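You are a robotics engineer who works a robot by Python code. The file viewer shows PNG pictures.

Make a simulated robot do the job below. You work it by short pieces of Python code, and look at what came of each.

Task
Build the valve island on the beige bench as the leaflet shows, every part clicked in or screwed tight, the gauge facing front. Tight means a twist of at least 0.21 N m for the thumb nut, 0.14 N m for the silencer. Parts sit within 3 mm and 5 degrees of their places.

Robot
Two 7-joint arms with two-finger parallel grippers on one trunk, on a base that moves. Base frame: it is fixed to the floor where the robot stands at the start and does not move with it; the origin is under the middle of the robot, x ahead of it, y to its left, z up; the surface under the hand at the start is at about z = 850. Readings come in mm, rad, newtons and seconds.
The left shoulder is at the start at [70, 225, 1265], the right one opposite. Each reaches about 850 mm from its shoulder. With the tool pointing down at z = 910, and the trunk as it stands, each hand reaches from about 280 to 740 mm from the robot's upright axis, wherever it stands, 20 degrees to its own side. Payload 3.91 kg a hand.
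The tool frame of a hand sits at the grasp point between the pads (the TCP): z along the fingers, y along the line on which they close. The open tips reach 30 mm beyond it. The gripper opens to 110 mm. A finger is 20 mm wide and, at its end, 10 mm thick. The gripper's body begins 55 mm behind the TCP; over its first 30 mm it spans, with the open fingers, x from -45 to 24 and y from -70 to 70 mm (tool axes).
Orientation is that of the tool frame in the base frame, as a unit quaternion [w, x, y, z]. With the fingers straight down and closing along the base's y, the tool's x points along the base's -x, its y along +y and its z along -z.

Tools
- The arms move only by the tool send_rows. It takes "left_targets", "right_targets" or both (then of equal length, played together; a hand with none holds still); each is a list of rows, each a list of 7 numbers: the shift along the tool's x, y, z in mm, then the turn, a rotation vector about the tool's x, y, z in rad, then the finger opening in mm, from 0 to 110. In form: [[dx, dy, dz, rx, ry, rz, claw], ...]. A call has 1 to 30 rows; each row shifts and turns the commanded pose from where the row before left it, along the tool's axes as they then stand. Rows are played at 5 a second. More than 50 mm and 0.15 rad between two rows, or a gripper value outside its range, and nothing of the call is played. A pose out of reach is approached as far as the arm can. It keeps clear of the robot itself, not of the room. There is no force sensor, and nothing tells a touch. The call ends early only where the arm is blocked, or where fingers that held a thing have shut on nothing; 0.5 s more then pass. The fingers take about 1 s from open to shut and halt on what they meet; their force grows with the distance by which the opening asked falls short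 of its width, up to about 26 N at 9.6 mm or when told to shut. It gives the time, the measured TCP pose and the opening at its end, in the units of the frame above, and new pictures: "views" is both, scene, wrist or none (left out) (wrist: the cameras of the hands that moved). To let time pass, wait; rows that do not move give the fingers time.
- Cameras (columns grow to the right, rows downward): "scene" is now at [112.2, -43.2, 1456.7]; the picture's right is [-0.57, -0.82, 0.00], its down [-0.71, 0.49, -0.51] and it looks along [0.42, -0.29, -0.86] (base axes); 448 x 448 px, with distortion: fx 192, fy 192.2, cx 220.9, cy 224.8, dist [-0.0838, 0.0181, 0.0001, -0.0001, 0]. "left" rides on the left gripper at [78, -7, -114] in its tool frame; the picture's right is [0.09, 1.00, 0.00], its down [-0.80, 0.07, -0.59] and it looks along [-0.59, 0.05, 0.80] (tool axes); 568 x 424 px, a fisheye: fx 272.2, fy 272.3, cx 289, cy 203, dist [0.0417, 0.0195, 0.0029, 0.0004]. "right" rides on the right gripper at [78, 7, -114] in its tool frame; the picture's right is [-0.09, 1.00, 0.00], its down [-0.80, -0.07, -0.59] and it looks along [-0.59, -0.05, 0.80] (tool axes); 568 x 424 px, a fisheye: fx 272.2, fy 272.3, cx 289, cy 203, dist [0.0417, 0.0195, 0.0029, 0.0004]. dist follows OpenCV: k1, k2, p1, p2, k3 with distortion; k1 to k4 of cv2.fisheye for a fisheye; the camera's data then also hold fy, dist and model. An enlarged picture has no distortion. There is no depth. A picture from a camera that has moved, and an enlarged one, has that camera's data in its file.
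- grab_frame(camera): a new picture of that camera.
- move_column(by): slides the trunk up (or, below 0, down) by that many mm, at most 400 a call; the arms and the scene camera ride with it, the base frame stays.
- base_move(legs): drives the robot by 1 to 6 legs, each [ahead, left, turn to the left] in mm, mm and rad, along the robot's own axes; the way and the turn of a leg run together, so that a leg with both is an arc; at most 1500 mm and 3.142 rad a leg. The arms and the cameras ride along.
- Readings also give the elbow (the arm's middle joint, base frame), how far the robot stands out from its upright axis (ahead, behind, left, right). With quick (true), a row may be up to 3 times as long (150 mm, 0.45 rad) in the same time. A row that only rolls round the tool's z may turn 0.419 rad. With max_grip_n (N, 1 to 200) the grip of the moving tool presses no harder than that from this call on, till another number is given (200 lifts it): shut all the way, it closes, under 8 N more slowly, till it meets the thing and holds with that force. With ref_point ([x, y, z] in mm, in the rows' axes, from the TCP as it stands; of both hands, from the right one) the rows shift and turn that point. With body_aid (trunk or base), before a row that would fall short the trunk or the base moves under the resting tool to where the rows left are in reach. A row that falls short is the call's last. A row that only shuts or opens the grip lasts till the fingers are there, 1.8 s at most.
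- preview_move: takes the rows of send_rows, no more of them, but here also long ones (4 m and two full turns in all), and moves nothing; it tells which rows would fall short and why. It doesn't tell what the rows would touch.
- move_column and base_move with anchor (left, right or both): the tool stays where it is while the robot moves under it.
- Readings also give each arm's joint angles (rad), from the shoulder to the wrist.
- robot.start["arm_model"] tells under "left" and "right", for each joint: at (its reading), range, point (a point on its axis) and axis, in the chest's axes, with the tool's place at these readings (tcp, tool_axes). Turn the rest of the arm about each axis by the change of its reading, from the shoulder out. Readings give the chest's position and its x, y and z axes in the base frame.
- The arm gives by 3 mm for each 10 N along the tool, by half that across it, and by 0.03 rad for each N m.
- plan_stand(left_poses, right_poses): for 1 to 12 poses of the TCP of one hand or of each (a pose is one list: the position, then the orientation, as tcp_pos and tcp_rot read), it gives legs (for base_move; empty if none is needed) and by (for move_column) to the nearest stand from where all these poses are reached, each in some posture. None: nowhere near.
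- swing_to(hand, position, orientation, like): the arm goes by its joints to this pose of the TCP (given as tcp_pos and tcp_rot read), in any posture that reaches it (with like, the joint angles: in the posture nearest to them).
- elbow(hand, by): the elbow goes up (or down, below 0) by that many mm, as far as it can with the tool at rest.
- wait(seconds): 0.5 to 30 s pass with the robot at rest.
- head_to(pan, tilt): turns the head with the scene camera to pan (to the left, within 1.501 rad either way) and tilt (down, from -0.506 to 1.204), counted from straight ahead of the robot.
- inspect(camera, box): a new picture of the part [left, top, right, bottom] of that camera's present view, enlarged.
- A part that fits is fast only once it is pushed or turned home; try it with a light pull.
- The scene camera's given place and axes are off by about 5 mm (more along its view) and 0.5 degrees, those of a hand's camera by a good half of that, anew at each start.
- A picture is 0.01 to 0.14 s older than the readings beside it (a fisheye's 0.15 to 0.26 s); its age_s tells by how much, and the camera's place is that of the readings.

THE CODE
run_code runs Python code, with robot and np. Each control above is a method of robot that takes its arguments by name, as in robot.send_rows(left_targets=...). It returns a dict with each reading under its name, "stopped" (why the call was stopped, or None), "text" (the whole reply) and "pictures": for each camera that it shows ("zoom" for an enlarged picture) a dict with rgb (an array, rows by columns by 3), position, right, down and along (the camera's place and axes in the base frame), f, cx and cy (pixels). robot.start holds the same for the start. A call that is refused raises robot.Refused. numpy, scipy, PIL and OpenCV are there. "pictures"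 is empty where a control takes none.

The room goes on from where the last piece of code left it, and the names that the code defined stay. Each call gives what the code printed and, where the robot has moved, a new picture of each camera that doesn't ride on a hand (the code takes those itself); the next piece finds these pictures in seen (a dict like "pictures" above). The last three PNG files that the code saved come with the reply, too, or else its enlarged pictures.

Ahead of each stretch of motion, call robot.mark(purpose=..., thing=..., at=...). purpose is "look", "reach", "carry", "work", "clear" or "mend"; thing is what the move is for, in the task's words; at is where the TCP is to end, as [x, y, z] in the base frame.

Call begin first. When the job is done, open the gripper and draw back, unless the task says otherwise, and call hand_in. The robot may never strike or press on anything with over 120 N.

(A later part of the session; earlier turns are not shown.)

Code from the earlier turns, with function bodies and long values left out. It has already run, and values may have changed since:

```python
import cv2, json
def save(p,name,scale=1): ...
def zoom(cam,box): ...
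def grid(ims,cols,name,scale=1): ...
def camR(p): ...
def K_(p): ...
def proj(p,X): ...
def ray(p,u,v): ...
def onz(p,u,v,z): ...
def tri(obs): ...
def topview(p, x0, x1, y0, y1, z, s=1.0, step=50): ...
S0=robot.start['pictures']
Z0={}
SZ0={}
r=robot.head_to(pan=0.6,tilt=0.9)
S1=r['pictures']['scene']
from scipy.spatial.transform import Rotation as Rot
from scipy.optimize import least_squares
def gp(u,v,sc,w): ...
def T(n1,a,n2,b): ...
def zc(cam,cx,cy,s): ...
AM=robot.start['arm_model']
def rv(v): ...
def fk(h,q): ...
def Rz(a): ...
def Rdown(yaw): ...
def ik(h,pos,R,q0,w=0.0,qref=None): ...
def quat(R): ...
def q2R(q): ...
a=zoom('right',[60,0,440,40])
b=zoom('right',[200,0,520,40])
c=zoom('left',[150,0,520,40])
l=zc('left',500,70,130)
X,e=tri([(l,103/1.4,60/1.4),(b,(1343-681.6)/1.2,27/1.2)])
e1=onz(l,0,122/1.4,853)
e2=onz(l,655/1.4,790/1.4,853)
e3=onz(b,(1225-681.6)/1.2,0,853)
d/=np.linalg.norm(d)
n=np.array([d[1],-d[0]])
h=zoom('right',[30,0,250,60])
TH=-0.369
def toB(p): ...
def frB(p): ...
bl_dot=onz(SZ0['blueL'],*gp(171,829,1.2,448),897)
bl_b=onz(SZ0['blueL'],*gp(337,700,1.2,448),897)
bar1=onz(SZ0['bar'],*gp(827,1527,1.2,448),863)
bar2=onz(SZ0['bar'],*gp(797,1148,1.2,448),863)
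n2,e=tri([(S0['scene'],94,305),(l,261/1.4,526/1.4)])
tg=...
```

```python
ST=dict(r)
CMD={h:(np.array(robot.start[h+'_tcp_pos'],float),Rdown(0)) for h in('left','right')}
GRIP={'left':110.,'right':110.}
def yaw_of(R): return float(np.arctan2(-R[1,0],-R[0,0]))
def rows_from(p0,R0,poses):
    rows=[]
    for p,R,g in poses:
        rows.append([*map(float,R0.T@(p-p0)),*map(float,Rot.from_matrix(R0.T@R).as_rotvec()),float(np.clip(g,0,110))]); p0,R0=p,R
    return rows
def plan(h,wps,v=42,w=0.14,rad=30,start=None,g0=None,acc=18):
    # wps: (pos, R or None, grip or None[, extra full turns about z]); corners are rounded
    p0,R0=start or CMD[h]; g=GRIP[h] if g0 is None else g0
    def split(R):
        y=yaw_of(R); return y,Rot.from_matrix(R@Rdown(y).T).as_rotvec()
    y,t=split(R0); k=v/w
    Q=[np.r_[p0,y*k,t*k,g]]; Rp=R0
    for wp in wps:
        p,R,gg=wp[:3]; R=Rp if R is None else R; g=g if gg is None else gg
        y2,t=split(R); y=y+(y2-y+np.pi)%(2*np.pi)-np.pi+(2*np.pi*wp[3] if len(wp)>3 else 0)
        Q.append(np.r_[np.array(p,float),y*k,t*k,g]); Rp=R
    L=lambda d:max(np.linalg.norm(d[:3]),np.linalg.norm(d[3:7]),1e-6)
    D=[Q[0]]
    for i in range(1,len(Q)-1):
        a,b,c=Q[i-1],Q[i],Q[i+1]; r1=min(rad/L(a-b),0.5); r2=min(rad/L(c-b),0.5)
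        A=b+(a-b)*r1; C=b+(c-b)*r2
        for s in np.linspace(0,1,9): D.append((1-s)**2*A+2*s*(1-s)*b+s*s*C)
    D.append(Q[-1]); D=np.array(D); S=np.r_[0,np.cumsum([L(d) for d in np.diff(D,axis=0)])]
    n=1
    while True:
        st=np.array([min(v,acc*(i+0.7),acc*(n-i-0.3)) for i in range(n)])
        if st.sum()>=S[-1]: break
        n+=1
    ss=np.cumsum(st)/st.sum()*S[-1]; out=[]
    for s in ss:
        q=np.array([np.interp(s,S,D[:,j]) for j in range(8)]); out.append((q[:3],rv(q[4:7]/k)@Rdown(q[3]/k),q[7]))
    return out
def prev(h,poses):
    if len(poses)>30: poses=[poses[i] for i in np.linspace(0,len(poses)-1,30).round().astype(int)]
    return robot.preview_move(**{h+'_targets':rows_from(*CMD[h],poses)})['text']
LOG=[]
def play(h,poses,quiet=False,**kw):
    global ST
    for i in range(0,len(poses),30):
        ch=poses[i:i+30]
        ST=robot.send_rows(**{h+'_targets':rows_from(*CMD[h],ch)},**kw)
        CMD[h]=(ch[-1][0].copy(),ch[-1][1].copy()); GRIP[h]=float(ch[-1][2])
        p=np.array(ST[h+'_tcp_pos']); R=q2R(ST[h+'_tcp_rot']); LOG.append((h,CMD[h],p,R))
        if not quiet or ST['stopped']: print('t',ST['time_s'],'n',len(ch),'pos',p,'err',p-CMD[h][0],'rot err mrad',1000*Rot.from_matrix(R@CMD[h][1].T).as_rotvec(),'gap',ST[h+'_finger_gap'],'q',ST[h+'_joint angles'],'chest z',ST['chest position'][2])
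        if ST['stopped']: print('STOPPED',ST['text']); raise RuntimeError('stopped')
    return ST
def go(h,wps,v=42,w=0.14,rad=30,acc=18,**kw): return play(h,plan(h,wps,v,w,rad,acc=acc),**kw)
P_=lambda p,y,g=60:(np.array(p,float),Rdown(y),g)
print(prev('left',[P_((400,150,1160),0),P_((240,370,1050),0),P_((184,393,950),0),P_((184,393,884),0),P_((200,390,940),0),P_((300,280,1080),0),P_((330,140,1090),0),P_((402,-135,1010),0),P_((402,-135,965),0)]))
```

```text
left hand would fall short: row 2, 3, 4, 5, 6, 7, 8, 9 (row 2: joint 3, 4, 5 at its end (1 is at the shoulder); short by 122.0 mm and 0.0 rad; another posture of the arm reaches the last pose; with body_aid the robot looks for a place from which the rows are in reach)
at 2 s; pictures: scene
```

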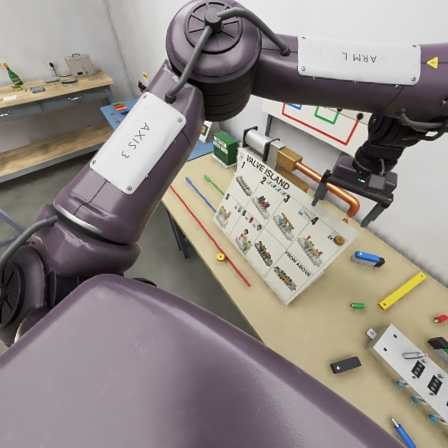

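```python
import time
Z={}
for h in AM:
    m=AM[h]; R=np.eye(3); t=np.zeros(3); P=[];Ax=[]
    for i in range(7):
        p=np.array(m['point'][i]); a_=np.array(m['axis'][i]); a_=a_/np.linalg.norm(a_)
        P.append(R@p+t); Ax.append(R@a_); Ri=rv(a_*(-m['at'][i])); t=R@(p-Ri@p)+t; R=R@Ri
    U,_,Vt=np.linalg.svd(R@np.array(m['tool_axes']).T)
    Z[h]=(np.array(P),np.array(Ax),R@np.array(m['tcp'])+t,U@Vt); print(h,np.array(Ax).round(1).tolist())
def rod(v): return cv2.Rodrigues(np.array(v,float))[0]
def logR(R): return cv2.Rodrigues(R)[0].ravel()
def fkj(h,q):
    P0,A0,tc,Rt=Z[h]; R=np.eye(3); t=np.zeros(3); P=np.zeros((7,3)); A=np.zeros((7,3))
    for i in range(7):
        P[i]=R@P0[i]+t; A[i]=R@A0[i]; Ri=rod(A0[i]*q[i]); t=R@(P0[i]-Ri@P0[i])+t; R=R@Ri
    p=R@tc+t
    return p,R@Rt,np.vstack([np.cross(A,p-P).T,200*A.T]),P
def ik2(h,pos,R,q,it=60):
    lo,hi=np.array(AM[h]['range']).T; q=np.clip(np.array(q,float),lo,hi)
    for _ in range(it):
        p,Rr,J,P=fkj(h,q); e=np.r_[pos-p,200*logR(R@Rr.T)]
        if np.linalg.norm(e)<0.2: break
        free=np.ones(7,bool)
        for _ in range(3):
            Jf=J*free; dq=Jf.T@np.linalg.solve(Jf@Jf.T+100*np.eye(6),e)
            bad=((q<=lo)&(dq<0))|((q>=hi)&(dq>0))
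            if not bad.any(): break
            free&=~bad
        q=np.clip(q+dq*min(1,0.4/(np.abs(dq).max()+1e-9)),lo,hi)
    return q,np.linalg.norm(e),P
rng=np.random.default_rng(0)
def sols(h,pos,yaw,n=40,cz=1264.4):
    lo,hi=np.array(AM[h]['range']).T; out=[]
    for _ in range(n):
        q,e,P=ik2(h,np.array(pos,float)-[3,-3,cz],Rdown(yaw),rng.uniform(lo,hi))
        if e<1: out.append(np.r_[q,P[3]+[0,0,cz]])
    out.sort(key=lambda x:x[2]); res=[]
    for o in out:
        if all(np.abs(o[:7]-x[:7]).max()>0.45 for x in res): res.append(o)
    return np.array(res)
t0=time.time()
for h,p in [('left',(386,224,884)),('left',(184,393,884)),('left',(402,-135,965)),('right',(402,-135,965)),('right',(402,-243,950)),('right',(277,-58,886)),('right',(597,88,910)),('right',(640,-360,884)),('right',(240,-575,920))]:
    print(h,p); print(sols(h,p,0))
print(time.time()-t0)
```

```text
left [[0.0, -1.0, 0.0], [1.0, 0.0, 0.0], [-0.0, 0.0, 1.0], [0.0, -1.0, 0.0], [1.0, 0.0, 0.0], [0.0, -1.0, 0.0], [-0.0, 0.0, 1.0]]
right [[0.0, -1.0, 0.0], [-1.0, 0.0, -0.0], [0.0, -0.0, -1.0], [-0.0, -1.0, 0.0], [-1.0, 0.0, -0.0], [-0.0, -1.0, 0.0], [0.0, -0.0, -1.0]]
left (386, 224, 884)
[[   1.67    0.91   -2.12    2.02   -1.12   -0.14    2.63  263.36  453.94 1274.31]
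 [  -0.06    0.35   -0.35    2.05    0.81   -2.     -0.38   69.41  323.42  979.32]
 [  -0.15   -0.1     0.09    2.08   -0.25   -1.94    0.12   42.1   198.88  966.03]
 [  -1.07    2.57    0.44    2.06   -0.66    0.04    2.83  298.37  384.33 1372.28]]
left (184, 393, 884)
[[   1.78    2.16   -2.23    2.35   -1.31   -0.42    1.74  -82.72  485.47 1218.39]
 [   1.03    1.98   -1.74    2.38   -0.93   -0.3     1.85  -24.3   510.6  1313.62]
 [   0.46    1.99   -1.32    2.39   -0.72   -0.25    1.92   23.06  509.93 1359.52]
 [  -0.15    2.13   -0.91    2.4    -0.42   -0.21    2.02   98.83  490.64 1406.62]
 [  -0.71    2.49   -0.72    2.41    0.08   -0.18    2.2   226.08  420.03 1430.66]
 [  -0.76    0.34    0.28    2.34    1.46   -2.01   -1.43 -114.22  331.77 1046.8 ]
 [  -0.5    -0.34    0.71    2.41    0.33   -1.83   -1.09  -57.71  139.51 1004.71]
 [  -1.15    0.87    0.83    2.34   -1.46   -0.48    1.71  -95.13  466.48 1176.67]
 [   1.28   -0.28    1.9     2.34    1.47   -0.48    2.63  345.45  163.22 1176.22]
 [   1.84    0.06    2.28    2.39    0.85   -0.28    2.47  356.05  262.43 1332.94]]
left (402, -135, 965)
[[   2.13   -0.4    -2.29    1.5    -0.64    0.58   -2.73  300.35   97.15 1398.81]]
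right (402, -135, 965)
[[   1.99    0.57   -2.19    2.05   -1.07    0.14    2.98  308.66 -370.72 1361.33]
 [   1.56    0.7    -1.69    2.     -1.46   -0.05    2.86  307.55 -400.49 1262.18]
 [  -1.15    2.57    0.95    2.05   -1.07    0.14    2.97  307.71 -371.66 1361.93]]
right (402, -243, 950)
[[   1.61    1.03   -1.8     2.03   -1.39   -0.07    2.57  237.14 -469.   1268.2 ]
 [  -0.81    2.57    0.35    2.11   -0.66    0.22    2.81  263.2  -379.26 1428.39]]
right (277, -58, 886)
[[   1.62    0.33   -2.07    2.18   -1.14   -0.23   -2.92  355.38 -301.88 1269.85]
 [   0.09    0.44   -1.08    2.21    0.81   -1.97    0.34  100.3  -335.77  989.08]
 [  -0.42   -0.13   -0.36    2.22   -0.73   -1.96    0.98  -36.36 -176.31  986.04]]
right (597, 88, 910)
[[   1.22   -0.4    -0.37    0.15   -0.89   -1.29    1.37  328.82  -98.47 1189.23]
 [   0.91   -0.4    -0.28    0.62   -0.39   -1.59    0.87  293.49 -100.14 1111.82]]
right (640, -360, 884)
[[   1.41    0.25   -2.25    0.24   -1.19    0.64    1.75  354.81 -280.03 1207.39]
 [   1.29    0.33   -0.55    0.03   -1.19   -0.89    0.95  346.75 -308.17 1202.86]
 [   0.86    0.12    0.08    0.72    0.7    -1.59   -0.84  304.89 -259.65 1087.29]
 [   0.91    0.28    0.17    0.6    -0.91   -1.52    0.59  305.24 -308.06 1105.48]
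 [   1.18    0.06    0.46    0.25    1.18   -1.13   -1.39  348.97 -249.89 1168.98]
 [   1.43    0.2     2.32    0.27    1.18    0.63   -2.23  352.05 -295.24 1210.96]]
right (240, -575, 920)
[[   1.83    2.     -1.99    1.75   -1.42   -0.14    1.34  -36.14 -502.94 1230.07]
 [   1.33    1.94   -1.7     1.79   -1.21    0.01    1.41  -23.27 -508.79 1284.71]
 [   0.43    2.01   -1.15    1.85   -0.82    0.21    1.6    26.95 -501.52 1369.62]
 [  -0.72    2.5    -0.94    1.89    0.29    0.34    2.18  226.15 -414.48 1431.38]
 [   1.49    0.25    1.79    1.76    1.39   -0.11    2.71  350.01 -315.39 1237.64]
 [   2.06    0.46    2.09    1.86    0.75    0.24    2.42  300.69 -369.49 1381.07]
 [   2.9     0.91    2.22    1.89   -0.3     0.34    1.87  117.82 -467.6  1431.02]]
4.538104772567749
at 2 s; pictures: none, as the robot has not moved
```

```python
def simprev(h,stance,seq,show=False):
    A0,L0,hd,dz=stance   # hd: heading relative to the bench
    p0,R0=CMD[h]; y0=yaw_of(R0); rows=[]
    for a_,l_,z,y in seq:
        p=Rz(-hd)@np.array([a_-A0,l_-L0,z-dz])+[2.3,1.8,0]; yy=y-hd
        rows.append([*map(float,Rdown(y0).T@(p-p0)),0.,0.,float(-(yy-y0)),60.]); p0,y0=p,yy
    r=robot.preview_move(**{h+'_targets':rows})
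    if show: print(r)
    return r['text']
def pp(pick,place,f=0):
    a_,l_,z,y=pick; b_,m_,z2,y2=place
    return [(a_,l_,1000,y+f),(a_,l_,z,y+f),(a_,l_,1010,y+f),(b_,m_,1020,y2+f),(b_,m_,z2,y2+f),(b_,m_,1010,y2+f)]
def seqs(f):
    s1=pp((372,-103,886,2.77 if f==0 else 2.77-2*np.pi),(500,-286,925,0),f)+pp((615,-287,910,1.4),(500,-250,950,0),f)+pp((732,-313,910,.27),(500,-322,950,0),f)
    s2=pp((692,43,910,-.93),(500,-214,950,0),f)+pp((620,-422,910,-.78),(500,-358,950,0),f)+pp((710,-104,884,-.16),(500,-286,965,1.57 if f==0 else -1.57),f)
    s3=pp((735,-405,884,2.5),(500,-392,975,2.5))+pp((300,-650,920,2.5),(473,-432,950,2.5))+pp((300,-570,910,2.5),(473,-141,950,2.5))
    return s1,s2,s3
t0=time.time()
for st in [(97,-43,0.37,120),(140,-30,0.15,120),(160,-30,0,120),(95,-45,0.15,0)]:
    for f in (0,np.pi):
        print(st,f)
        for s in seqs(f):
            try: print('   ',simprev('right',st,s)[:210])
            except robot.Refused as e: print('  refused',e)
print(time.time()-t0); simprev('right',st,s,True)
```

```text
(97, -43, 0.37, 120) 0
    right hand would fall short: row 1, 2, 3, 4 (row 1: joint 1, 2, 4 at its end (1 is at the shoulder); short by 29.0 mm and 0.157 rad; another posture of the arm reaches the last pose; with body_aid the robot loo
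    right hand would fall short: row 1, 2, 3, 4, 8, 13, 14, 15, 16 (row 1: joint 1, 7 at its end (1 is at the shoulder); short by 233.0 mm and 0.611 rad; another posture of the arm reaches the last pose; with body_
    right hand would fall short: row 2, 3, 17 (row 2: joint 1 at its end (1 is at the shoulder); short by 102.0 mm and 0.0 rad; another posture of the arm reaches the last pose; with body_aid the robot looks for a 
(97, -43, 0.37, 120) 3.141592653589793
    right hand would fall short: row 1, 2, 3, 4, 8, 14, 15 (row 1: joint 7 at its end (1 is at the shoulder); short by 176.0 mm and 0.297 rad; another posture of the arm reaches the last pose; with body_aid the rob
    right hand would fall short: row 1, 2, 3, 4, 13, 14, 15, 16 (row 1: joint 1, 2 at its end (1 is at the shoulder); short by 141.0 mm and 0.506 rad; another posture of the arm reaches the last pose; with body_aid
    right hand would fall short: row 2, 3, 17 (row 2: joint 1 at its end (1 is at the shoulder); short by 102.0 mm and 0.0 rad; another posture of the arm reaches the last pose; with body_aid the robot looks for a 
(140, -30, 0.15, 120) 0
    right hand would fall short: row 1, 2, 3, 4, 5, 8, 13, 14, 15 (row 1: joint 1, 4 at its end (1 is at the shoulder); short by 194.0 mm and 1.012 rad; another posture of the arm reaches the last pose; with body_a
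    right hand would fall short: row 1, 2, 3, 4, 5, 8, 13, 14, 15, 16 (row 1: joint 1, 7 at its end (1 is at the shoulder); short by 299.0 mm and 0.541 rad; another posture of the arm reaches the last pose; with bo
    right hand would fall short: row 1, 2, 3, 16, 17, 18 (row 1: joint 1, 2 at its end (1 is at the shoulder); short by 6.0 mm and 0.035 rad; another posture of the arm reaches the last pose; with body_aid the robo
(140, -30, 0.15, 120) 3.141592653589793
    right hand would fall short: row 1, 2, 3, 4, 5, 8, 13, 14, 15 (row 1: joint 1, 4, 7 at its end (1 is at the shoulder); short by 199.0 mm and 0.209 rad; another posture of the arm reaches the last pose; with bod
    right hand would fall short: row 1, 2, 3, 4, 5, 8, 13, 14, 15, 16 (row 1: joint 1, 2 at its end (1 is at the shoulder); short by 210.0 mm and 0.733 rad; another posture of the arm reaches the last pose; with bo
    right hand would fall short: row 1, 2, 3, 16, 17, 18 (row 1: joint 1, 2 at its end (1 is at the shoulder); short by 6.0 mm and 0.035 rad; another posture of the arm reaches the last pose; with body_aid the robo
(160, -30, 0, 120) 0
    right hand would fall short: row 1, 2, 3, 4, 5, 8, 9, 11, 13, 14, 15, 16 (row 1: joint 4 at its end (1 is at the shoulder); short by 245.0 mm and 1.292 rad; another posture of the arm reaches the last pose; wit
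    right hand would fall short: row 1, 2, 3, 4, 5, 6, 8, 9, 13, 14, 15, 16 (row 1: joint 1, 7 at its end (1 is at the shoulder); short by 351.0 mm and 0.506 rad; another posture of the arm reaches the last pose; w
    right hand would fall short: row 1, 2, 3, 16, 17, 18 (row 1: joint 1, 2 at its end (1 is at the shoulder); short by 38.0 mm and 0.262 rad; another posture of the arm reaches the last pose; with body_aid the rob
(160, -30, 0, 120) 3.141592653589793
    right hand would fall short: row 1, 2, 3, 4, 5, 8, 9, 11, 13, 14, 15, 16 (row 1: joint 4 at its end (1 is at the shoulder); short by 245.0 mm and 0.175 rad; another posture of the arm reaches the last pose; wit
    right hand would fall short: row 1, 2, 3, 4, 5, 6, 8, 13, 14, 15, 16 (row 1: joint 1, 2 at its end (1 is at the shoulder); short by 265.0 mm and 0.873 rad; another posture of the arm reaches the last pose; with
    right hand would fall short: row 1, 2, 3, 16, 17, 18 (row 1: joint 1, 2 at its end (1 is at the shoulder); short by 38.0 mm and 0.262 rad; another posture of the arm reaches the last pose; with body_aid the rob
(95, -45, 0.15, 0) 0
    right hand would fall short: row 1, 2, 3, 14, 15 (row 1: joint 4, 5 at its end (1 is at the shoulder); short by 159.0 mm and 0.925 rad; another posture of the arm reaches the last pose; with body_aid the robot 
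    right hand would fall short: row 1, 2, 3, 4, 13, 14, 15, 16 (row 1: joint 1, 5, 7 at its end (1 is at the shoulder); short by 277.0 mm and 0.524 rad; another posture of the arm reaches the last pose; with body_
    right hand would fall short: row 2, 3, 16, 17, 18 (row 2: joint 1, 2 at its end (1 is at the shoulder); short by 59.0 mm and 0.0 rad; another posture of the arm reaches the last pose; with body_aid the robot lo
(95, -45, 0.15, 0) 3.141592653589793
    right hand would fall short: row 1, 2, 3, 4, 14, 15 (row 1: joint 4, 7 at its end (1 is at the shoulder); short by 185.0 mm and 0.209 rad; another posture of the arm reaches the last pose; with body_aid the rob
    right hand would fall short: row 1, 2, 3, 4, 13, 14, 15, 16 (row 1: joint 1, 2 at its end (1 is at the shoulder); short by 204.0 mm and 0.716 rad; another posture of the arm reaches the last pose; with body_aid
    right hand would fall short: row 2, 3, 16, 17, 18 (row 2: joint 1, 2 at its end (1 is at the shoulder); short by 59.0 mm and 0.0 rad; another posture of the arm reaches the last pose; with body_aid the robot lo
12.907338857650757
{'stopped': None, 'text': 'right hand would fall short: row 2, 3, 16, 17, 18 (row 2: joint 1, 2 at its end (1 is at the shoulder); short by 59.0 mm and 0.0 rad; another posture of the arm reaches the last pose; with body_aid the robot looks for a place from which the rows are in reach)', 'right hand would fall short': 'row 2, 3, 16, 17, 18 (row 2: joint 1, 2 at its end (1 is at the shoulder); short by 59.0 mm and 0.0 rad; another posture of the arm reaches the last pose; with body_aid the robot looks for a place from which the rows are in reach)', 'pictures': {}}
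at 2 s; pictures: scene
```

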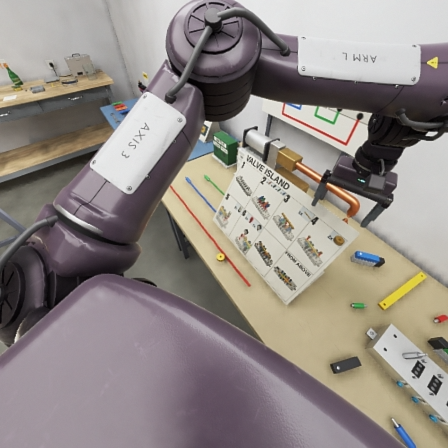

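```python
for st in [(0,0,0.37,0),(0,0,0.37,50),(40,10,0.37,60),(40,10,0.5,100)]:
    for f in (0,np.pi):
        print(st,f)
        s1,s2,s3=seqs(f)
        for s in (s1[:6],s1[6:],s2,s3):
            try: print('   ',simprev('right',st,s)[:170])
            except robot.Refused as e: print('  refused',e)
```

```text
(0, 0, 0.37, 0) 0
    every row is in reach
    right hand would fall short: row 8, 9 (row 8: joint 1, 2 at its end (1 is at the shoulder); short by 61.0 mm and 0.0 rad; another posture of the arm reaches the last pose
    right hand would fall short: row 1, 2, 3, 4, 13, 14, 15, 16 (row 1: joint 1, 7 at its end (1 is at the shoulder); short by 150.0 mm and 0.454 rad; another posture of the 
    right hand would fall short: row 1, 2, 3 (row 1: joint 1 at its end (1 is at the shoulder); short by 7.0 mm and 0.052 rad; another posture of the arm reaches the last pos
(0, 0, 0.37, 0) 3.141592653589793
    right hand would fall short: row 1, 2, 3, 4 (row 1: joint 7 at its end (1 is at the shoulder); short by 94.0 mm and 0.227 rad; another posture of the arm reaches the last
    right hand would fall short: row 8, 9 (row 8: joint 1, 2 at its end (1 is at the shoulder); short by 63.0 mm and 0.0 rad; another posture of the arm reaches the last pose
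    right hand would fall short: row 1, 2, 3, 4, 13, 14, 15 (row 1: joint 1, 2 at its end (1 is at the shoulder); short by 116.0 mm and 0.471 rad; another posture of the arm 
    right hand would fall short: row 1, 2, 3 (row 1: joint 1 at its end (1 is at the shoulder); short by 7.0 mm and 0.052 rad; another posture of the arm reaches the last pos
(0, 0, 0.37, 50) 0
    right hand would fall short: row 2 (row 2: joint 1, 2 at its end (1 is at the shoulder); short by 7.0 mm and 0.0 rad; another posture of the arm reaches the last pose; wi
    right hand would fall short: row 7, 8, 9 (row 7: joint 1, 2 at its end (1 is at the shoulder); short by 13.0 mm and 0.017 rad; another posture of the arm reaches the last
    right hand would fall short: row 1, 2, 3, 4, 8, 13, 14, 15, 16 (row 1: joint 1, 7 at its end (1 is at the shoulder); short by 169.0 mm and 0.471 rad; another posture of t
    right hand would fall short: row 1, 2, 3 (row 1: joint 1 at its end (1 is at the shoulder); short by 29.0 mm and 0.227 rad; another posture of the arm reaches the last po
(0, 0, 0.37, 50) 3.141592653589793
    right hand would fall short: row 1, 2, 3, 4 (row 1: joint 7 at its end (1 is at the shoulder); short by 95.0 mm and 0.209 rad; another posture of the arm reaches the last
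    right hand would fall short: row 7, 8, 9 (row 7: joint 1, 2 at its end (1 is at the shoulder); short by 14.0 mm and 0.017 rad; another posture of the arm reaches the last
    right hand would fall short: row 1, 2, 3, 4, 13, 14, 15, 16 (row 1: joint 1, 2 at its end (1 is at the shoulder); short by 130.0 mm and 0.506 rad; another posture of the 
    right hand would fall short: row 1, 2, 3 (row 1: joint 1 at its end (1 is at the shoulder); short by 29.0 mm and 0.227 rad; another posture of the arm reaches the last po
(40, 10, 0.37, 60) 0
    right hand would fall short: row 2, 3, 4 (row 2: joint 1, 2 at its end (1 is at the shoulder); short by 21.0 mm and 0.0 rad; another posture of the arm reaches the last p
    right hand would fall short: row 8, 9 (row 8: joint 1 at its end (1 is at the shoulder); short by 67.0 mm and 0.0 rad; another posture of the arm reaches the last pose; w
    right hand would fall short: row 1, 2, 3, 4, 10, 12, 13, 14, 15 (row 1: joint 1, 7 at its end (1 is at the shoulder); short by 171.0 mm and 0.506 rad; another posture of 
    right hand would fall short: row 1, 2, 3 (row 1: joint 1 at its end (1 is at the shoulder); short by 3.0 mm and 0.017 rad; another posture of the arm reaches the last pos
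(40, 10, 0.37, 60) 3.141592653589793
    right hand would fall short: row 1, 2, 3, 4 (row 1: joint 7 at its end (1 is at the shoulder); short by 105.0 mm and 0.227 rad; another posture of the arm reaches the las
    right hand would fall short: row 8, 9 (row 8: joint 1 at its end (1 is at the shoulder); short by 69.0 mm and 0.0 rad; another posture of the arm reaches the last pose; w
    right hand would fall short: row 1, 2, 3, 4 (row 1: joint 1, 2 at its end (1 is at the shoulder); short by 100.0 mm and 0.401 rad; another posture of the arm reaches the 
    right hand would fall short: row 1, 2, 3 (row 1: joint 1 at its end (1 is at the shoulder); short by 3.0 mm and 0.017 rad; another posture of the arm reaches the last pos
(40, 10, 0.5, 100) 0
    right hand would fall short: row 2, 3, 4 (row 2: joint 1, 2 at its end (1 is at the shoulder); short by 46.0 mm and 0.0 rad; another posture of the arm reaches the last p
    every row is in reach
    right hand would fall short: row 1, 2, 3, 4, 10, 12, 14, 15 (row 1: joint 1, 7 at its end (1 is at the shoulder); short by 148.0 mm and 0.541 rad; another posture of the 
    right hand would fall short: row 1, 2, 3 (row 1: joint 1 at its end (1 is at the shoulder); short by 4.0 mm and 0.017 rad; another posture of the arm reaches the last pos
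(40, 10, 0.5, 100) 3.141592653589793
    right hand would fall short: row 1, 2, 3, 4 (row 1: joint 7 at its end (1 is at the shoulder); short by 97.0 mm and 0.227 rad; another posture of the arm reaches the last
    right hand would fall short: row 8, 9 (row 8: joint 1 at its end (1 is at the shoulder); short by 69.0 mm and 0.0 rad; another posture of the arm reaches the last pose; w
    right hand would fall short: row 1, 2, 3, 4, 14, 15 (row 1: joint 1, 2 at its end (1 is at the shoulder); short by 59.0 mm and 0.244 rad; another posture of the arm reach
    right hand would fall short: row 1, 2, 3 (row 1: joint 1 at its end (1 is at the shoulder); short by 4.0 mm and 0.017 rad; another posture of the arm reaches the last pos
at 2 s; pictures: scene
```

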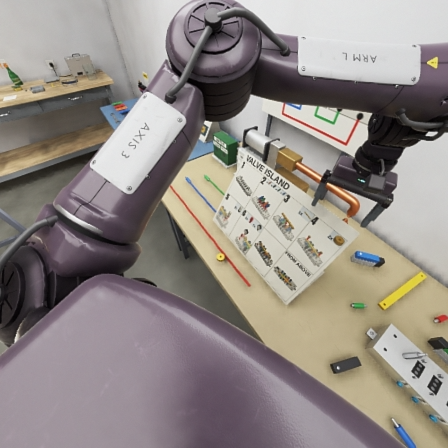

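```python
def track(h,stance,seq,q0,null=0.0):
    A0,L0,hd,dz=stance; lo,hi=np.array(AM[h]['range']).T; mid=(lo+hi)/2
    cv=lambda s:(Rz(-hd)@np.array([s[0]-A0,s[1]-L0,s[2]-dz-1264.4])+[0,3,0],s[3]-hd)
    p0,y0=cv(seq[0]); q,e,P=ik2(h,p0,Rdown(y0),q0); out=[]
    for s in seq:
        p,y=cv(s); n=int(max(np.linalg.norm(p-p0)/30,abs(y-y0)/0.15))+1; em=0
        for u in np.linspace(0,1,n+1)[1:]:
            if null:
                J=fkj(h,q)[2]; N=np.linalg.svd(J)[2][-1]; x=(q-mid)/((hi-lo)/2); q=q-N*np.clip(null*(N@(x**5)),-0.1,0.1)
            q,e,P=ik2(h,p0+(p-p0)*u,Rdown(y0+(y-y0)*u),q,12); em=max(em,e)
        out.append(np.r_[em,q,P[3]+[0,0,1264+dz]]); p0,y0=p,y
    return np.array(out)
qA=[0,0.4,0,2.1,0,-1.9,-2.4]; qB=[1.5,1.2,-2.0,2.3,-1.0,-0.2,0]
for st in [(0,0,0.37,0),(0,0,0.37,50),(50,-40,0.37,110),(90,-40,0.37,160),(50,-30,0.37,50)]:
    s1,s2,s3=seqs(0); s3=pp((735,-405,884,1.5),(500,-392,975,1.5))+pp((300,-650,920,1.5),(473,-432,950,1.5))+pp((300,-570,910,1.5),(473,-141,950,1.5))
    for nm,q0 in(('A',qA),('B',qB)):
        for null in (0,0.2):
            o=track('right',st,s1+s2+s3,q0,null); print(st,nm,null,[(i+1,int(e)) for i,e in enumerate(o[:,0]) if e>2])
```

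```text
(0, 0, 0.37, 0) A 0 [(1, 44), (2, 26), (3, 51), (4, 67), (5, 51), (6, 60), (7, 58), (8, 17), (9, 33), (10, 62), (11, 49), (12, 56), (13, 54), (16, 60), (17, 47), (18, 55), (19, 54), (22, 66), (23, 52), (24, 60), (25, 59), (27, 15), (28, 60), (29, 48), (30, 56), (31, 54), (34, 66), (35, 50), (36, 60), (37, 56), (40, 56), (41, 44), (42, 51), (43, 51), (44, 12), (45, 30), (46, 56), (47, 44), (48, 52), (49, 53), (50, 32), (51, 50), (52, 62), (53, 49), (54, 59)]
(0, 0, 0.37, 0) A 0.2 [(1, 44), (2, 26), (3, 51), (4, 63), (5, 49), (6, 60), (7, 59), (8, 17), (9, 34), (10, 66), (11, 52), (12, 60), (13, 57), (16, 58), (17, 45), (18, 55), (19, 53), (22, 66), (23, 53), (24, 61), (25, 59), (27, 15), (28, 58), (29, 45), (30, 53), (31, 51), (34, 62), (35, 47), (36, 57), (37, 54), (40, 55), (41, 44), (42, 50), (43, 51), (44, 12), (45, 30), (46, 55), (47, 44), (48, 50), (49, 51), (50, 32), (51, 51), (52, 64), (53, 50), (54, 57)]
(0, 0, 0.37, 0) B 0 [(4, 26), (5, 12), (6, 20), (7, 12), (10, 6), (16, 43), (17, 29), (19, 145), (20, 189), (21, 179), (22, 110), (31, 20), (32, 60), (33, 48), (34, 5), (37, 12), (38, 78), (39, 63)]
(0, 0, 0.37, 0) B 0.2 [(4, 26), (5, 12), (6, 20), (7, 12), (10, 6), (16, 43), (17, 29), (19, 148), (20, 191), (21, 176), (22, 110), (31, 20), (32, 60), (33, 48), (34, 5), (37, 12), (38, 75), (39, 60)]
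(0, 0, 0.37, 50) A 0 [(1, 13), (3, 18), (4, 37), (5, 22), (6, 27), (7, 26), (9, 6), (10, 36), (11, 22), (12, 30), (13, 27), (16, 34), (17, 21), (18, 29), (19, 28), (22, 37), (23, 22), (24, 30), (25, 28), (28, 33), (29, 19), (30, 26), (31, 25), (34, 36), (35, 19), (36, 30), (37, 25), (38, 25), (39, 6), (40, 140), (41, 135), (42, 138), (43, 151), (44, 105), (45, 111), (46, 151), (47, 141), (48, 144), (49, 166), (50, 156), (51, 163), (52, 228), (53, 186), (54, 192)]
(0, 0, 0.37, 50) A 0.2 [(1, 13), (3, 18), (4, 35), (5, 21), (6, 29), (7, 28), (9, 6), (10, 35), (11, 22), (12, 29), (13, 26), (16, 34), (17, 21), (18, 29), (19, 28), (22, 36), (23, 22), (24, 29), (25, 27), (28, 32), (29, 19), (30, 27), (31, 24), (34, 34), (35, 19), (36, 29), (37, 25), (38, 25), (39, 6), (40, 29), (41, 17), (42, 24), (43, 24), (45, 4), (46, 29), (47, 16), (48, 24), (49, 24), (50, 4), (51, 23), (52, 36), (53, 22), (54, 29)]
(0, 0, 0.37, 50) B 0 [(16, 163), (17, 152), (18, 159), (19, 155), (20, 30), (21, 12), (22, 185), (23, 173), (24, 180), (25, 166), (26, 33), (27, 38), (28, 140), (29, 133), (30, 137), (31, 130), (32, 2), (34, 36), (35, 19), (36, 30), (37, 25), (38, 25), (39, 6), (40, 140), (41, 135), (42, 138), (43, 151), (44, 105), (45, 111), (46, 151), (47, 141), (48, 144), (49, 166), (50, 156), (51, 163), (52, 228), (53, 186), (54, 192)]
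(0, 0, 0.37, 50) B 0.2 [(19, 13), (20, 94), (21, 85), (22, 185), (23, 173), (24, 180), (25, 166), (26, 33), (27, 38), (28, 151), (29, 141), (30, 147), (31, 140), (32, 4), (37, 26), (38, 32), (39, 29), (40, 138), (41, 128), (42, 133), (43, 134), (52, 2)]
(50, -40, 0.37, 110) A 0 []
(50, -40, 0.37, 110) A 0.2 []
(50, -40, 0.37, 110) B 0 [(19, 25), (22, 29), (39, 3), (40, 159), (41, 149), (42, 154), (43, 156), (44, 108), (45, 93), (46, 159), (47, 149), (48, 154), (49, 160), (50, 147), (51, 151), (52, 162)]
(50, -40, 0.37, 110) B 0.2 [(19, 25), (22, 29)]
(90, -40, 0.37, 160) A 0 []
(90, -40, 0.37, 160) A 0.2 [(52, 136), (53, 140), (54, 139)]
(90, -40, 0.37, 160) B 0 [(19, 22), (22, 27), (39, 19), (40, 161), (41, 152), (42, 157), (43, 158), (44, 72), (45, 84), (46, 160), (47, 151), (48, 156), (49, 158), (50, 123), (51, 135), (52, 234), (53, 189), (54, 196)]
(90, -40, 0.37, 160) B 0.2 [(19, 22), (52, 136), (53, 140), (54, 139)]
(50, -30, 0.37, 50) A 0 [(1, 9), (3, 17), (4, 38), (5, 23), (6, 30), (7, 30), (8, 2), (9, 21), (10, 35), (11, 21), (12, 29), (13, 29), (16, 38), (17, 24), (18, 32), (19, 31), (22, 35), (23, 22), (24, 28), (25, 29), (27, 8), (28, 38), (29, 24), (30, 31), (31, 30), (34, 37), (35, 21), (36, 30), (37, 30), (40, 37), (41, 23), (42, 31), (43, 31), (45, 16), (46, 37), (47, 23), (48, 31), (49, 31), (50, 8), (51, 29), (52, 33), (53, 20), (54, 27)]
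(50, -30, 0.37, 50) A 0.2 [(1, 9), (3, 17), (4, 35), (5, 23), (6, 29), (7, 29), (8, 2), (9, 21), (10, 36), (11, 22), (12, 30), (13, 31), (16, 35), (17, 24), (18, 31), (19, 30), (22, 36), (23, 22), (24, 30), (25, 30), (27, 9), (28, 38), (29, 23), (30, 31), (31, 30), (34, 37), (35, 20), (36, 31), (37, 31), (40, 37), (41, 24), (42, 31), (43, 31), (45, 16), (46, 35), (47, 22), (48, 31), (49, 30), (50, 8), (51, 29), (52, 32), (53, 20), (54, 27)]
(50, -30, 0.37, 50) B 0 [(19, 45), (20, 12), (21, 26), (22, 225), (23, 212), (24, 220), (25, 208), (26, 74), (27, 84), (28, 197), (29, 185), (30, 191), (31, 185), (32, 34), (33, 40), (34, 205), (35, 192), (36, 200), (37, 178), (38, 2), (39, 2), (40, 36), (41, 22), (42, 31), (43, 31), (45, 16), (46, 37), (47, 23), (48, 31), (49, 31), (50, 8), (51, 29), (52, 33), (53, 20), (54, 27)]
(50, -30, 0.37, 50) B 0.2 [(19, 45), (20, 12), (21, 17), (22, 211), (23, 200), (24, 206), (25, 195), (26, 73), (27, 79), (28, 186), (29, 177), (30, 182), (31, 175), (32, 34), (33, 41), (34, 206), (52, 3)]
at 2 s; pictures: none, as the robot has not moved
```

```python
def sync(r,hands=('left','right')):
    global ST
    ST=r
    for h in hands: CMD[h]=(np.array(r[h+'_tcp_pos'],float),q2R(r[h+'_tcp_rot']))
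robot.mark(purpose='reach',thing='blanking plate (step up to the bench)',at=[412,-582,1253])
r=robot.move_column(by=140); print(r['text'])
r=robot.base_move(legs=[[50,-62,0]]); print(r['stopped'])
r=robot.head_to(pan=-0.62,tilt=1.15); print(r['text']); sync(r); S2=r['pictures']['scene']
save(S2,'a.png',2.5)
```

```text
time_s: 4.0
left_tcp_pos: [528.2, -25.1, 1290.8]
left_tcp_rot: [-0.002, 0.0, 1.0, 0.001]
left_finger_gap: 109.8
left_joint angles: [2.122, -0.024, -1.932, 1.168, -1.464, 0.648, 2.695]
left_elbow: [329.8, 198.2, 1556.9]
right_tcp_pos: [362.8, -518.0, 1251.7]
right_tcp_rot: [-0.001, 0.0, 1.0, 0.001]
right_finger_gap: 110.1
right_joint angles: [0.059, 2.302, -0.356, 1.847, -1.086, 0.625, 1.848]
right_elbow: [77.9, -453.4, 1600.0]
trunk travel left (down, up): [-900.0, 40.0]
robot x, y, heading: [2.3, 1.8, 0.003]
stands out: [580.0, 265.0, 282.0, 590.0]
chest position: [5.8, -3.5, 1404.0]
chest axes: [[1.0, 0.0, -0.0039], [0.0, 1.0, 0.0023], [0.0039, -0.0023, 1.0]]
head pan, tilt: [0.6, 0.902]
None
time_s: 7.5
left_tcp_pos: [578.4, -89.3, 1291.5]
left_tcp_rot: [-0.001, 0.0, 1.0, 0.001]
left_finger_gap: 109.8
left_joint angles: [2.121, -0.03, -1.934, 1.162, -1.464, 0.648, 2.695]
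left_elbow: [376.8, 133.9, 1556.0]
right_tcp_pos: [412.1, -581.1, 1251.6]
right_tcp_rot: [-0.001, 0.0, 1.0, 0.001]
right_finger_gap: 110.1
right_joint angles: [0.058, 2.3, -0.356, 1.845, -1.086, 0.623, 1.847]
right_elbow: [124.9, -513.8, 1603.5]
trunk travel left (down, up): [-900.0, 40.0]
robot x, y, heading: [50.5, -61.5, 0.001]
stands out: [579.0, 265.0, 283.0, 590.0]
chest position: [53.9, -63.8, 1406.1]
chest axes: [[1.0, 0.0004, -0.0035], [-0.0004, 1.0, 0.0019], [0.0035, -0.0019, 1.0]]
head pan, tilt: [-0.62, 1.148]
at 8 s; pictures: scene, a.png
```

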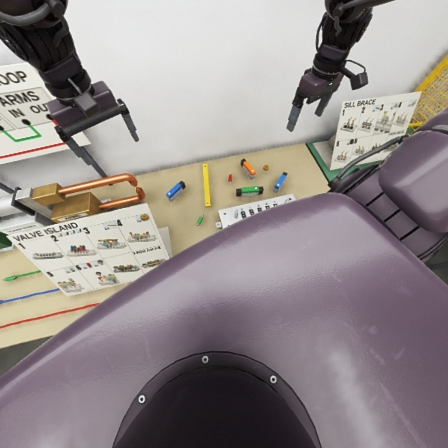

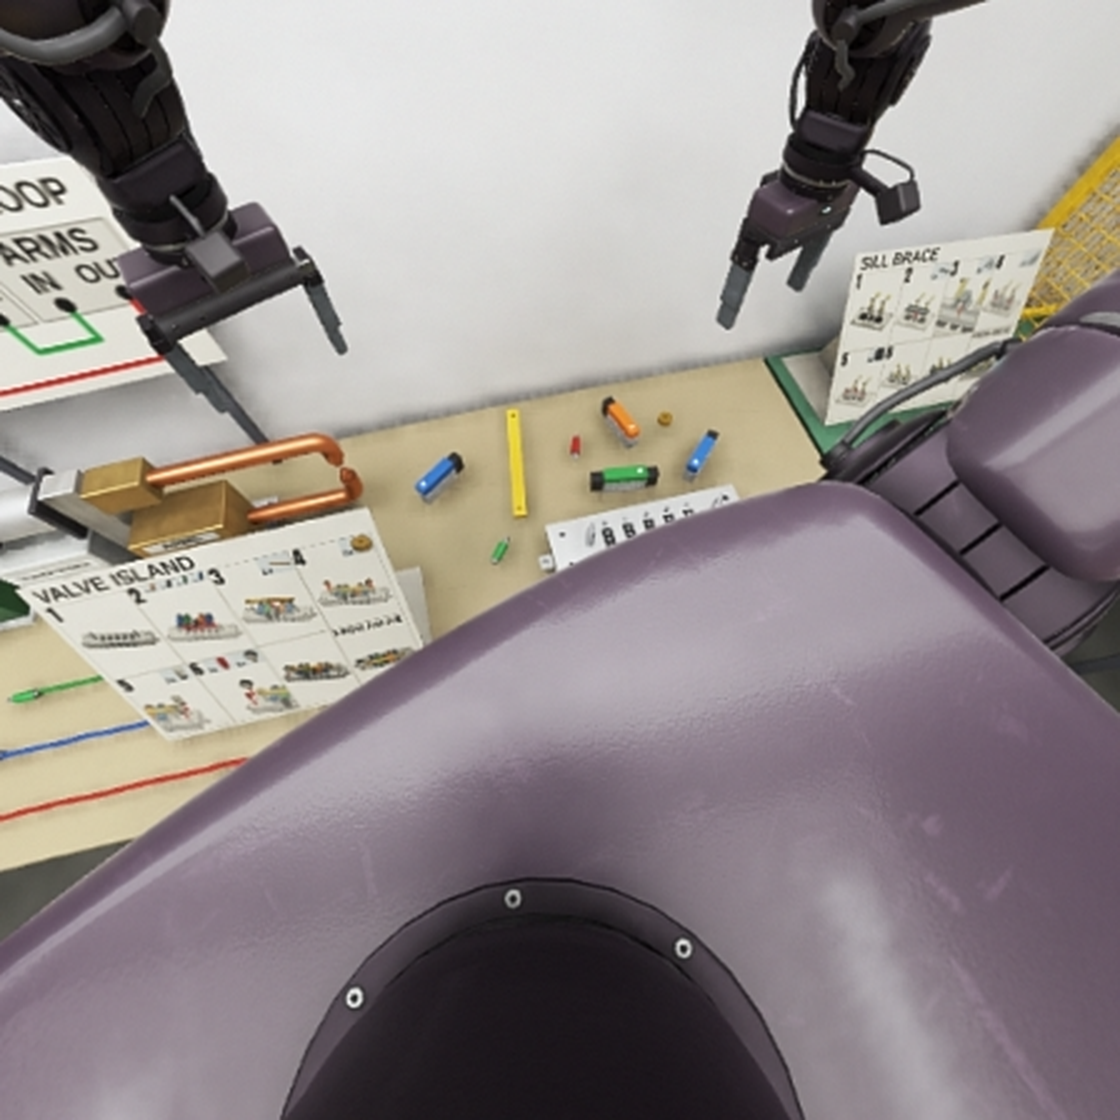

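```python
robot.mark(purpose='look',thing='manifold',at=[412,-581,1252])
r=robot.head_to(pan=-0.5,tilt=0.6); sync(r); S3=r['pictures']['scene']; print(S3['position'],r['right_tcp_pos'])
save(S3,'a.png',2)
def grab(c): return robot.grab_frame(camera=c)['pictures'][c]
R1=grab('right'); save(R1,'b.png',1.5)
def zat(cam,X,size_mm,base=None,minpx=None):
    base=base or grab(cam); uv=proj(base,X)[0]; d=np.linalg.norm(np.array(X)-base['position'])
    s=min(max(base['f']*size_mm/d,minpx or 20),400)
    return zc(cam,uv[0],uv[1],s)
Z1=[zat('right',X,160,R1) for X in [(400,-340,891),(363,-447,891),(320,-555,891)]]
Z1b=zat('right',(310,-230,865),130,R1)
grid(Z1+[Z1b],2,'c.png')
```

```text
[ 185.7 -109.4 1632. ] [412.3, -581.3, 1251.4]
at 9 s; pictures: scene, a.png, b.png, c.png
```

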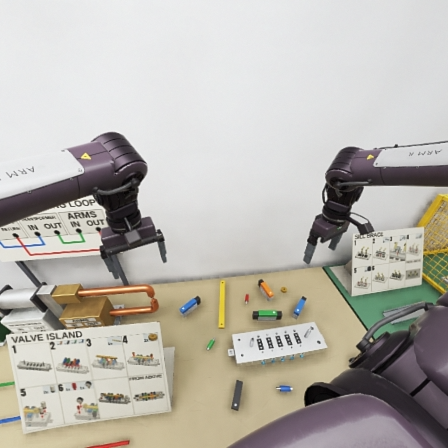

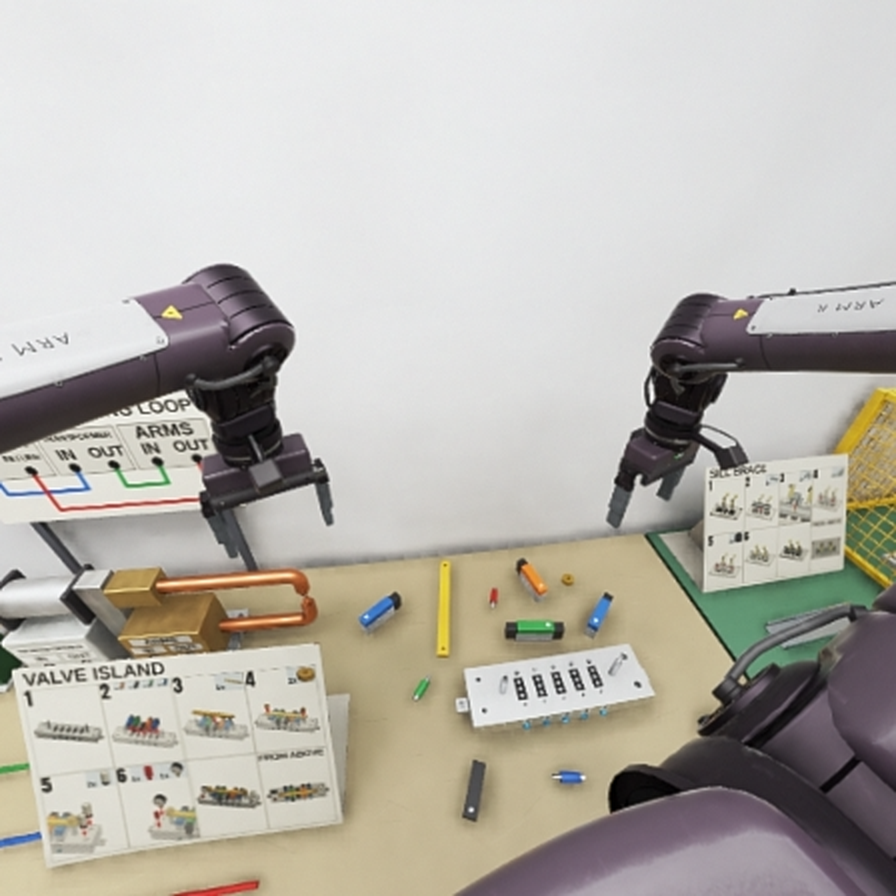

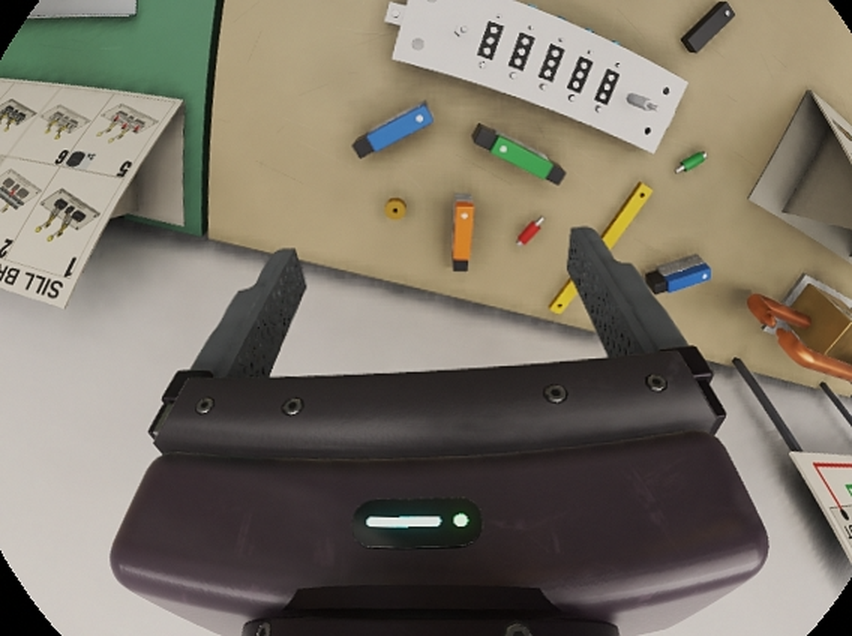

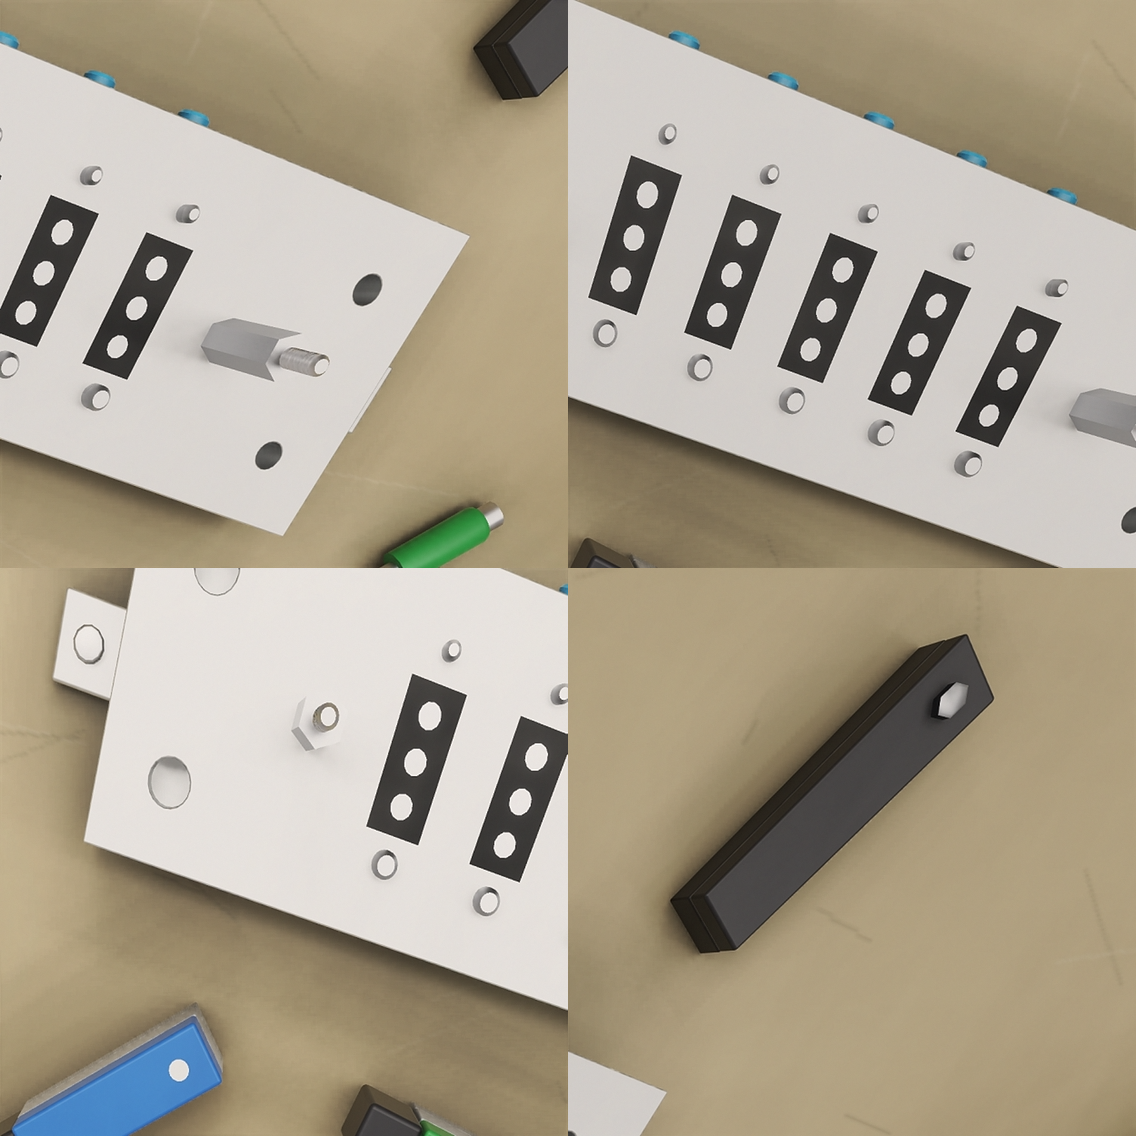

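```python
from scipy.ndimage import map_coordinates, gaussian_filter
MO=np.array([363.3,-447.4,891.0]); MR=Rz(-0.369)   # nominal manifold frame
def toM(p): return (np.array(p,float)-MO)@MR
def frM(p): return np.array(p,float)@MR.T+MO
class View:
    def __init__(s,pics,cam=None,st=None):
        s.pics=list(pics); p=pics[0]; U,_,Vt=np.linalg.svd(camR(p)); s.Rg=(U@Vt).T; s.tg=np.array(p['position'],float)
        s.R=MR.T@s.Rg; s.t=toM(s.tg); s.cam=cam; s.st=st
    def pic(s,i,d=None):
        R,t=s.R,s.t
        if d is not None: D=rod(d[3:]/200); R=D@R; t=D@t+d[:3]
        p=dict(s.pics[i] if isinstance(i,(int,np.integer)) else i); p.update(position=t,right=R[:,0],down=R[:,1],along=R[:,2]); return p
    def apply(s,d): D=rod(d[3:]/200); s.R=D@s.R; s.t=D@s.t+d[:3]
# edge samples: rows [X(3),T(3),pol]; pol +1: darker on the left of T seen from outside
def seg(a,b,n=8,pol=0,m=0.12):
    a=np.array(a,float);b=np.array(b,float); u=np.linspace(m,1-m,n)[:,None]; t=(b-a)/np.linalg.norm(b-a)
    return np.c_[a+(b-a)*u,np.tile(t,(n,1)),np.full(n,pol)]
def circ(c,r,n=12,pol=0,a0=0,a1=2*np.pi):
    a=a0+(np.arange(n)+0.5)/n*(a1-a0); z=np.zeros(n)
    return np.c_[c[0]+r*np.cos(a),c[1]+r*np.sin(a),z+c[2],-np.sin(a),np.cos(a),z,z+pol]
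def rect(c,hx,hy,nx=8,ny=4,pol=0):
    P=[np.array(c)+[sx*hx,sy*hy,0] for sx,sy in[(-1,-1),(1,-1),(1,1),(-1,1)]]
    return np.vstack([seg(P[i],P[(i+1)%4],[nx,ny][i%2],pol) for i in range(4)])
def xf(E,R,t): return np.c_[E[:,:3]@R.T+t,E[:,3:6]@R.T,E[:,6]]
def findedges(p,E,rng_mm,thr=6,minr=2.5):
    uv=proj(p,E[:,:3]); t=proj(p,E[:,:3]+0.05*E[:,3:6])-uv; t/=np.linalg.norm(t,axis=1)[:,None]+1e-12; n=np.c_[-t[:,1],t[:,0]]
    H,W=p['rgb'].shape[:2]; dep=np.median((E[:,:3]-p['position'])@p['along']); rg=min(max(rng_mm*p['f']/max(dep,30),minr),60)
    ok=np.where((uv[:,0]>3)&(uv[:,0]<W-4)&(uv[:,1]>3)&(uv[:,1]<H-4))[0]
    if len(ok)==0: return ok,uv[ok],n[ok]
    im=cv2.GaussianBlur(p['rgb'].astype(np.float32),(0,0),0.8)
    s=np.arange(-rg-1,rg+1.01,0.25); pr=0
    for o in(-1,0,1):
        Q=(uv[ok,None]+n[ok,None]*s[None,:,None]+o*t[ok,None]).astype(np.float32); pr=pr+cv2.remap(im,Q[...,0],Q[...,1],cv2.INTER_CUBIC,borderMode=cv2.BORDER_REPLICATE)/3
    g=(pr[:,8:]-pr[:,:-8])/2; s=s[4:-4]; pol=E[ok,6][:,None]
    G=np.where(pol==0,np.linalg.norm(g,axis=2)/1.732,pol*g.mean(2))
    Gw=G*(1-0.4*(s/rg)**2); k=Gw.argmax(1); off=np.zeros(len(ok)); good=np.zeros(len(ok),bool)
    for i,kk in enumerate(k):
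        while 0<kk<len(s)-1 and max(G[i,kk-1],G[i,kk+1])>G[i,kk]: kk+=1 if G[i,kk+1]>G[i,kk-1] else -1
        if G[i,kk]<thr or kk<2 or kk>len(s)-3: continue
        lo_,hi_=max(0,kk-6),min(len(s),kk+7); w=np.clip(G[i,lo_:hi_]-0.7*G[i,kk],0,None); off[i]=(w*s[lo_:hi_]).sum()/w.sum(); good[i]=True
    return ok[good],(uv[ok]+n[ok]*off[:,None])[good],n[ok][good]
def fit(model,x0,views,free=(),sched=(3,1.5,0.7,0.4),thr=6,prior=None,verbose=True):
    # model(x,view)->edges; free: views whose pose is fitted
    x=np.array(x0,float); nx=len(x)
    for rg in sched:
        obs=[]
        for v in views:
            E=model(x,v); obs.append([(i,*findedges(v.pic(i),E,rg,thr)) for i in range(len(v.pics))])
        def res(y):
            out=[]
            for v,ob in zip(views,obs):
                d=None
                if v in free: k=nx+6*list(free).index(v); d=y[k:k+6]
                E=model(y[:nx],v)
                for i,idx,q,n in ob:
                    if len(idx): out.append(((proj(v.pic(i,d),E[idx,:3])-q)*n).sum(1))
            if prior is not None: out.append(prior(y[:nx]))
            out.append(0.01*(y-np.r_[x,np.zeros(len(y)-nx)]))
            return np.concatenate(out)
        s=least_squares(res,np.r_[x,np.zeros(6*len(free))],loss='cauchy',f_scale=max(0.5,rg*1.2),diff_step=None,max_nfev=40)
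        x=s.x[:nx]
        for k,v in enumerate(free): v.apply(s.x[nx+6*k:nx+6*k+6])
    try: sd=np.sqrt(np.diag(np.linalg.inv(s.jac.T@s.jac)))*0.5
    except Exception: sd=None
    if verbose: print('n',len(s.fun),'med|res| px %.2f'%np.median(np.abs(s.fun)),'inl %.2f'%np.mean(np.abs(s.fun)<1))
    fit.sd=sd
    return x
def draw(v,i,E,sc=2,col=(255,0,0)):
    p=v.pic(i); im=cv2.resize(p['rgb'],None,fx=sc,fy=sc,interpolation=cv2.INTER_CUBIC)
    for u,w in (proj(p,E[:,:3])+0.5)*sc-0.5:
        if abs(u)<5000 and abs(w)<5000: cv2.circle(im,(int(round(u*4)),int(round(w*4))),5,col,-1,cv2.LINE_AA,2)
    return im
STL={k:72-36*(k-1) for k in range(1,6)}
def m_flat(x,v=None,sts=(1,2,3,4,5)):
    ga,gl,cs,cr,ha,hl,a1,l1,r1,a2,l2,r2,gz=x[:13]; E=[rect((0,0,0),ha,hl,14,44,-1)]
    for k in sts:
        E.append(rect((0,STL[k],gz),ga,gl,8,4,1))
        for j in(-1,0,1): E.append(circ((j*cs,STL[k],gz),cr,10,-1))
    for s in(-1,1): E.append(circ((s*a1,l1,0),r1,14,1)); E.append(circ((s*a2,l2,0),r2,14,1))
    return np.vstack(E)
VR0=View([Z0[n] for n in['mR','mM','mL']],'right'); VS0=View([SZ0[n] for n in['mL','mM','mR']],'scene'); VR1=View(Z1,'right')
VS3=View([zat('scene',frM((0,l_,10)),150,S3) for l_ in(110,0,-110)],'scene')
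xm=[20,8,12,3.5,49,167,27,144,4.5,27,-144,6.5,0]
Vs=[VR0,VS0,VR1,VS3]
for v in Vs: fit(lambda x,v:m_flat(xm),[],[v],[v],sched=(5,4,3,2),thr=12)
xm=fit(m_flat,xm,Vs,Vs,sched=(2,1,0.5)); print(xm)
for v in Vs: print(frM(v.t)-v.tg,1000*logR(MR@v.R@v.Rg.T))
grid([draw(VR0,0,m_flat(xm),1),draw(VR1,0,m_flat(xm),1),draw(VS3,1,m_flat(xm),1),draw(VS0,2,m_flat(xm),1)],2,'a.png',1.3)
```

```text
n 555 med|res| px 0.95 inl 0.52
n 681 med|res| px 0.64 inl 0.68
n 697 med|res| px 0.92 inl 0.54
n 528 med|res| px 0.82 inl 0.56
n 2473 med|res| px 0.13 inl 1.00
[  20.02    9.01   12.01    3.48   49.85  167.91   27.04  145.08    4.63   27.04 -145.04    6.86    0.57]
[-0.75  0.52  1.12] [-3.52  1.95  3.61]
[-1.37  0.32  3.05] [ 2.41 -2.81  0.51]
[0.51 1.11 0.38] [-4.26  4.02  6.67]
[-2.87 -1.9   1.43] [ 4.11 -4.33  3.92]
at 9 s; pictures: a.png
```

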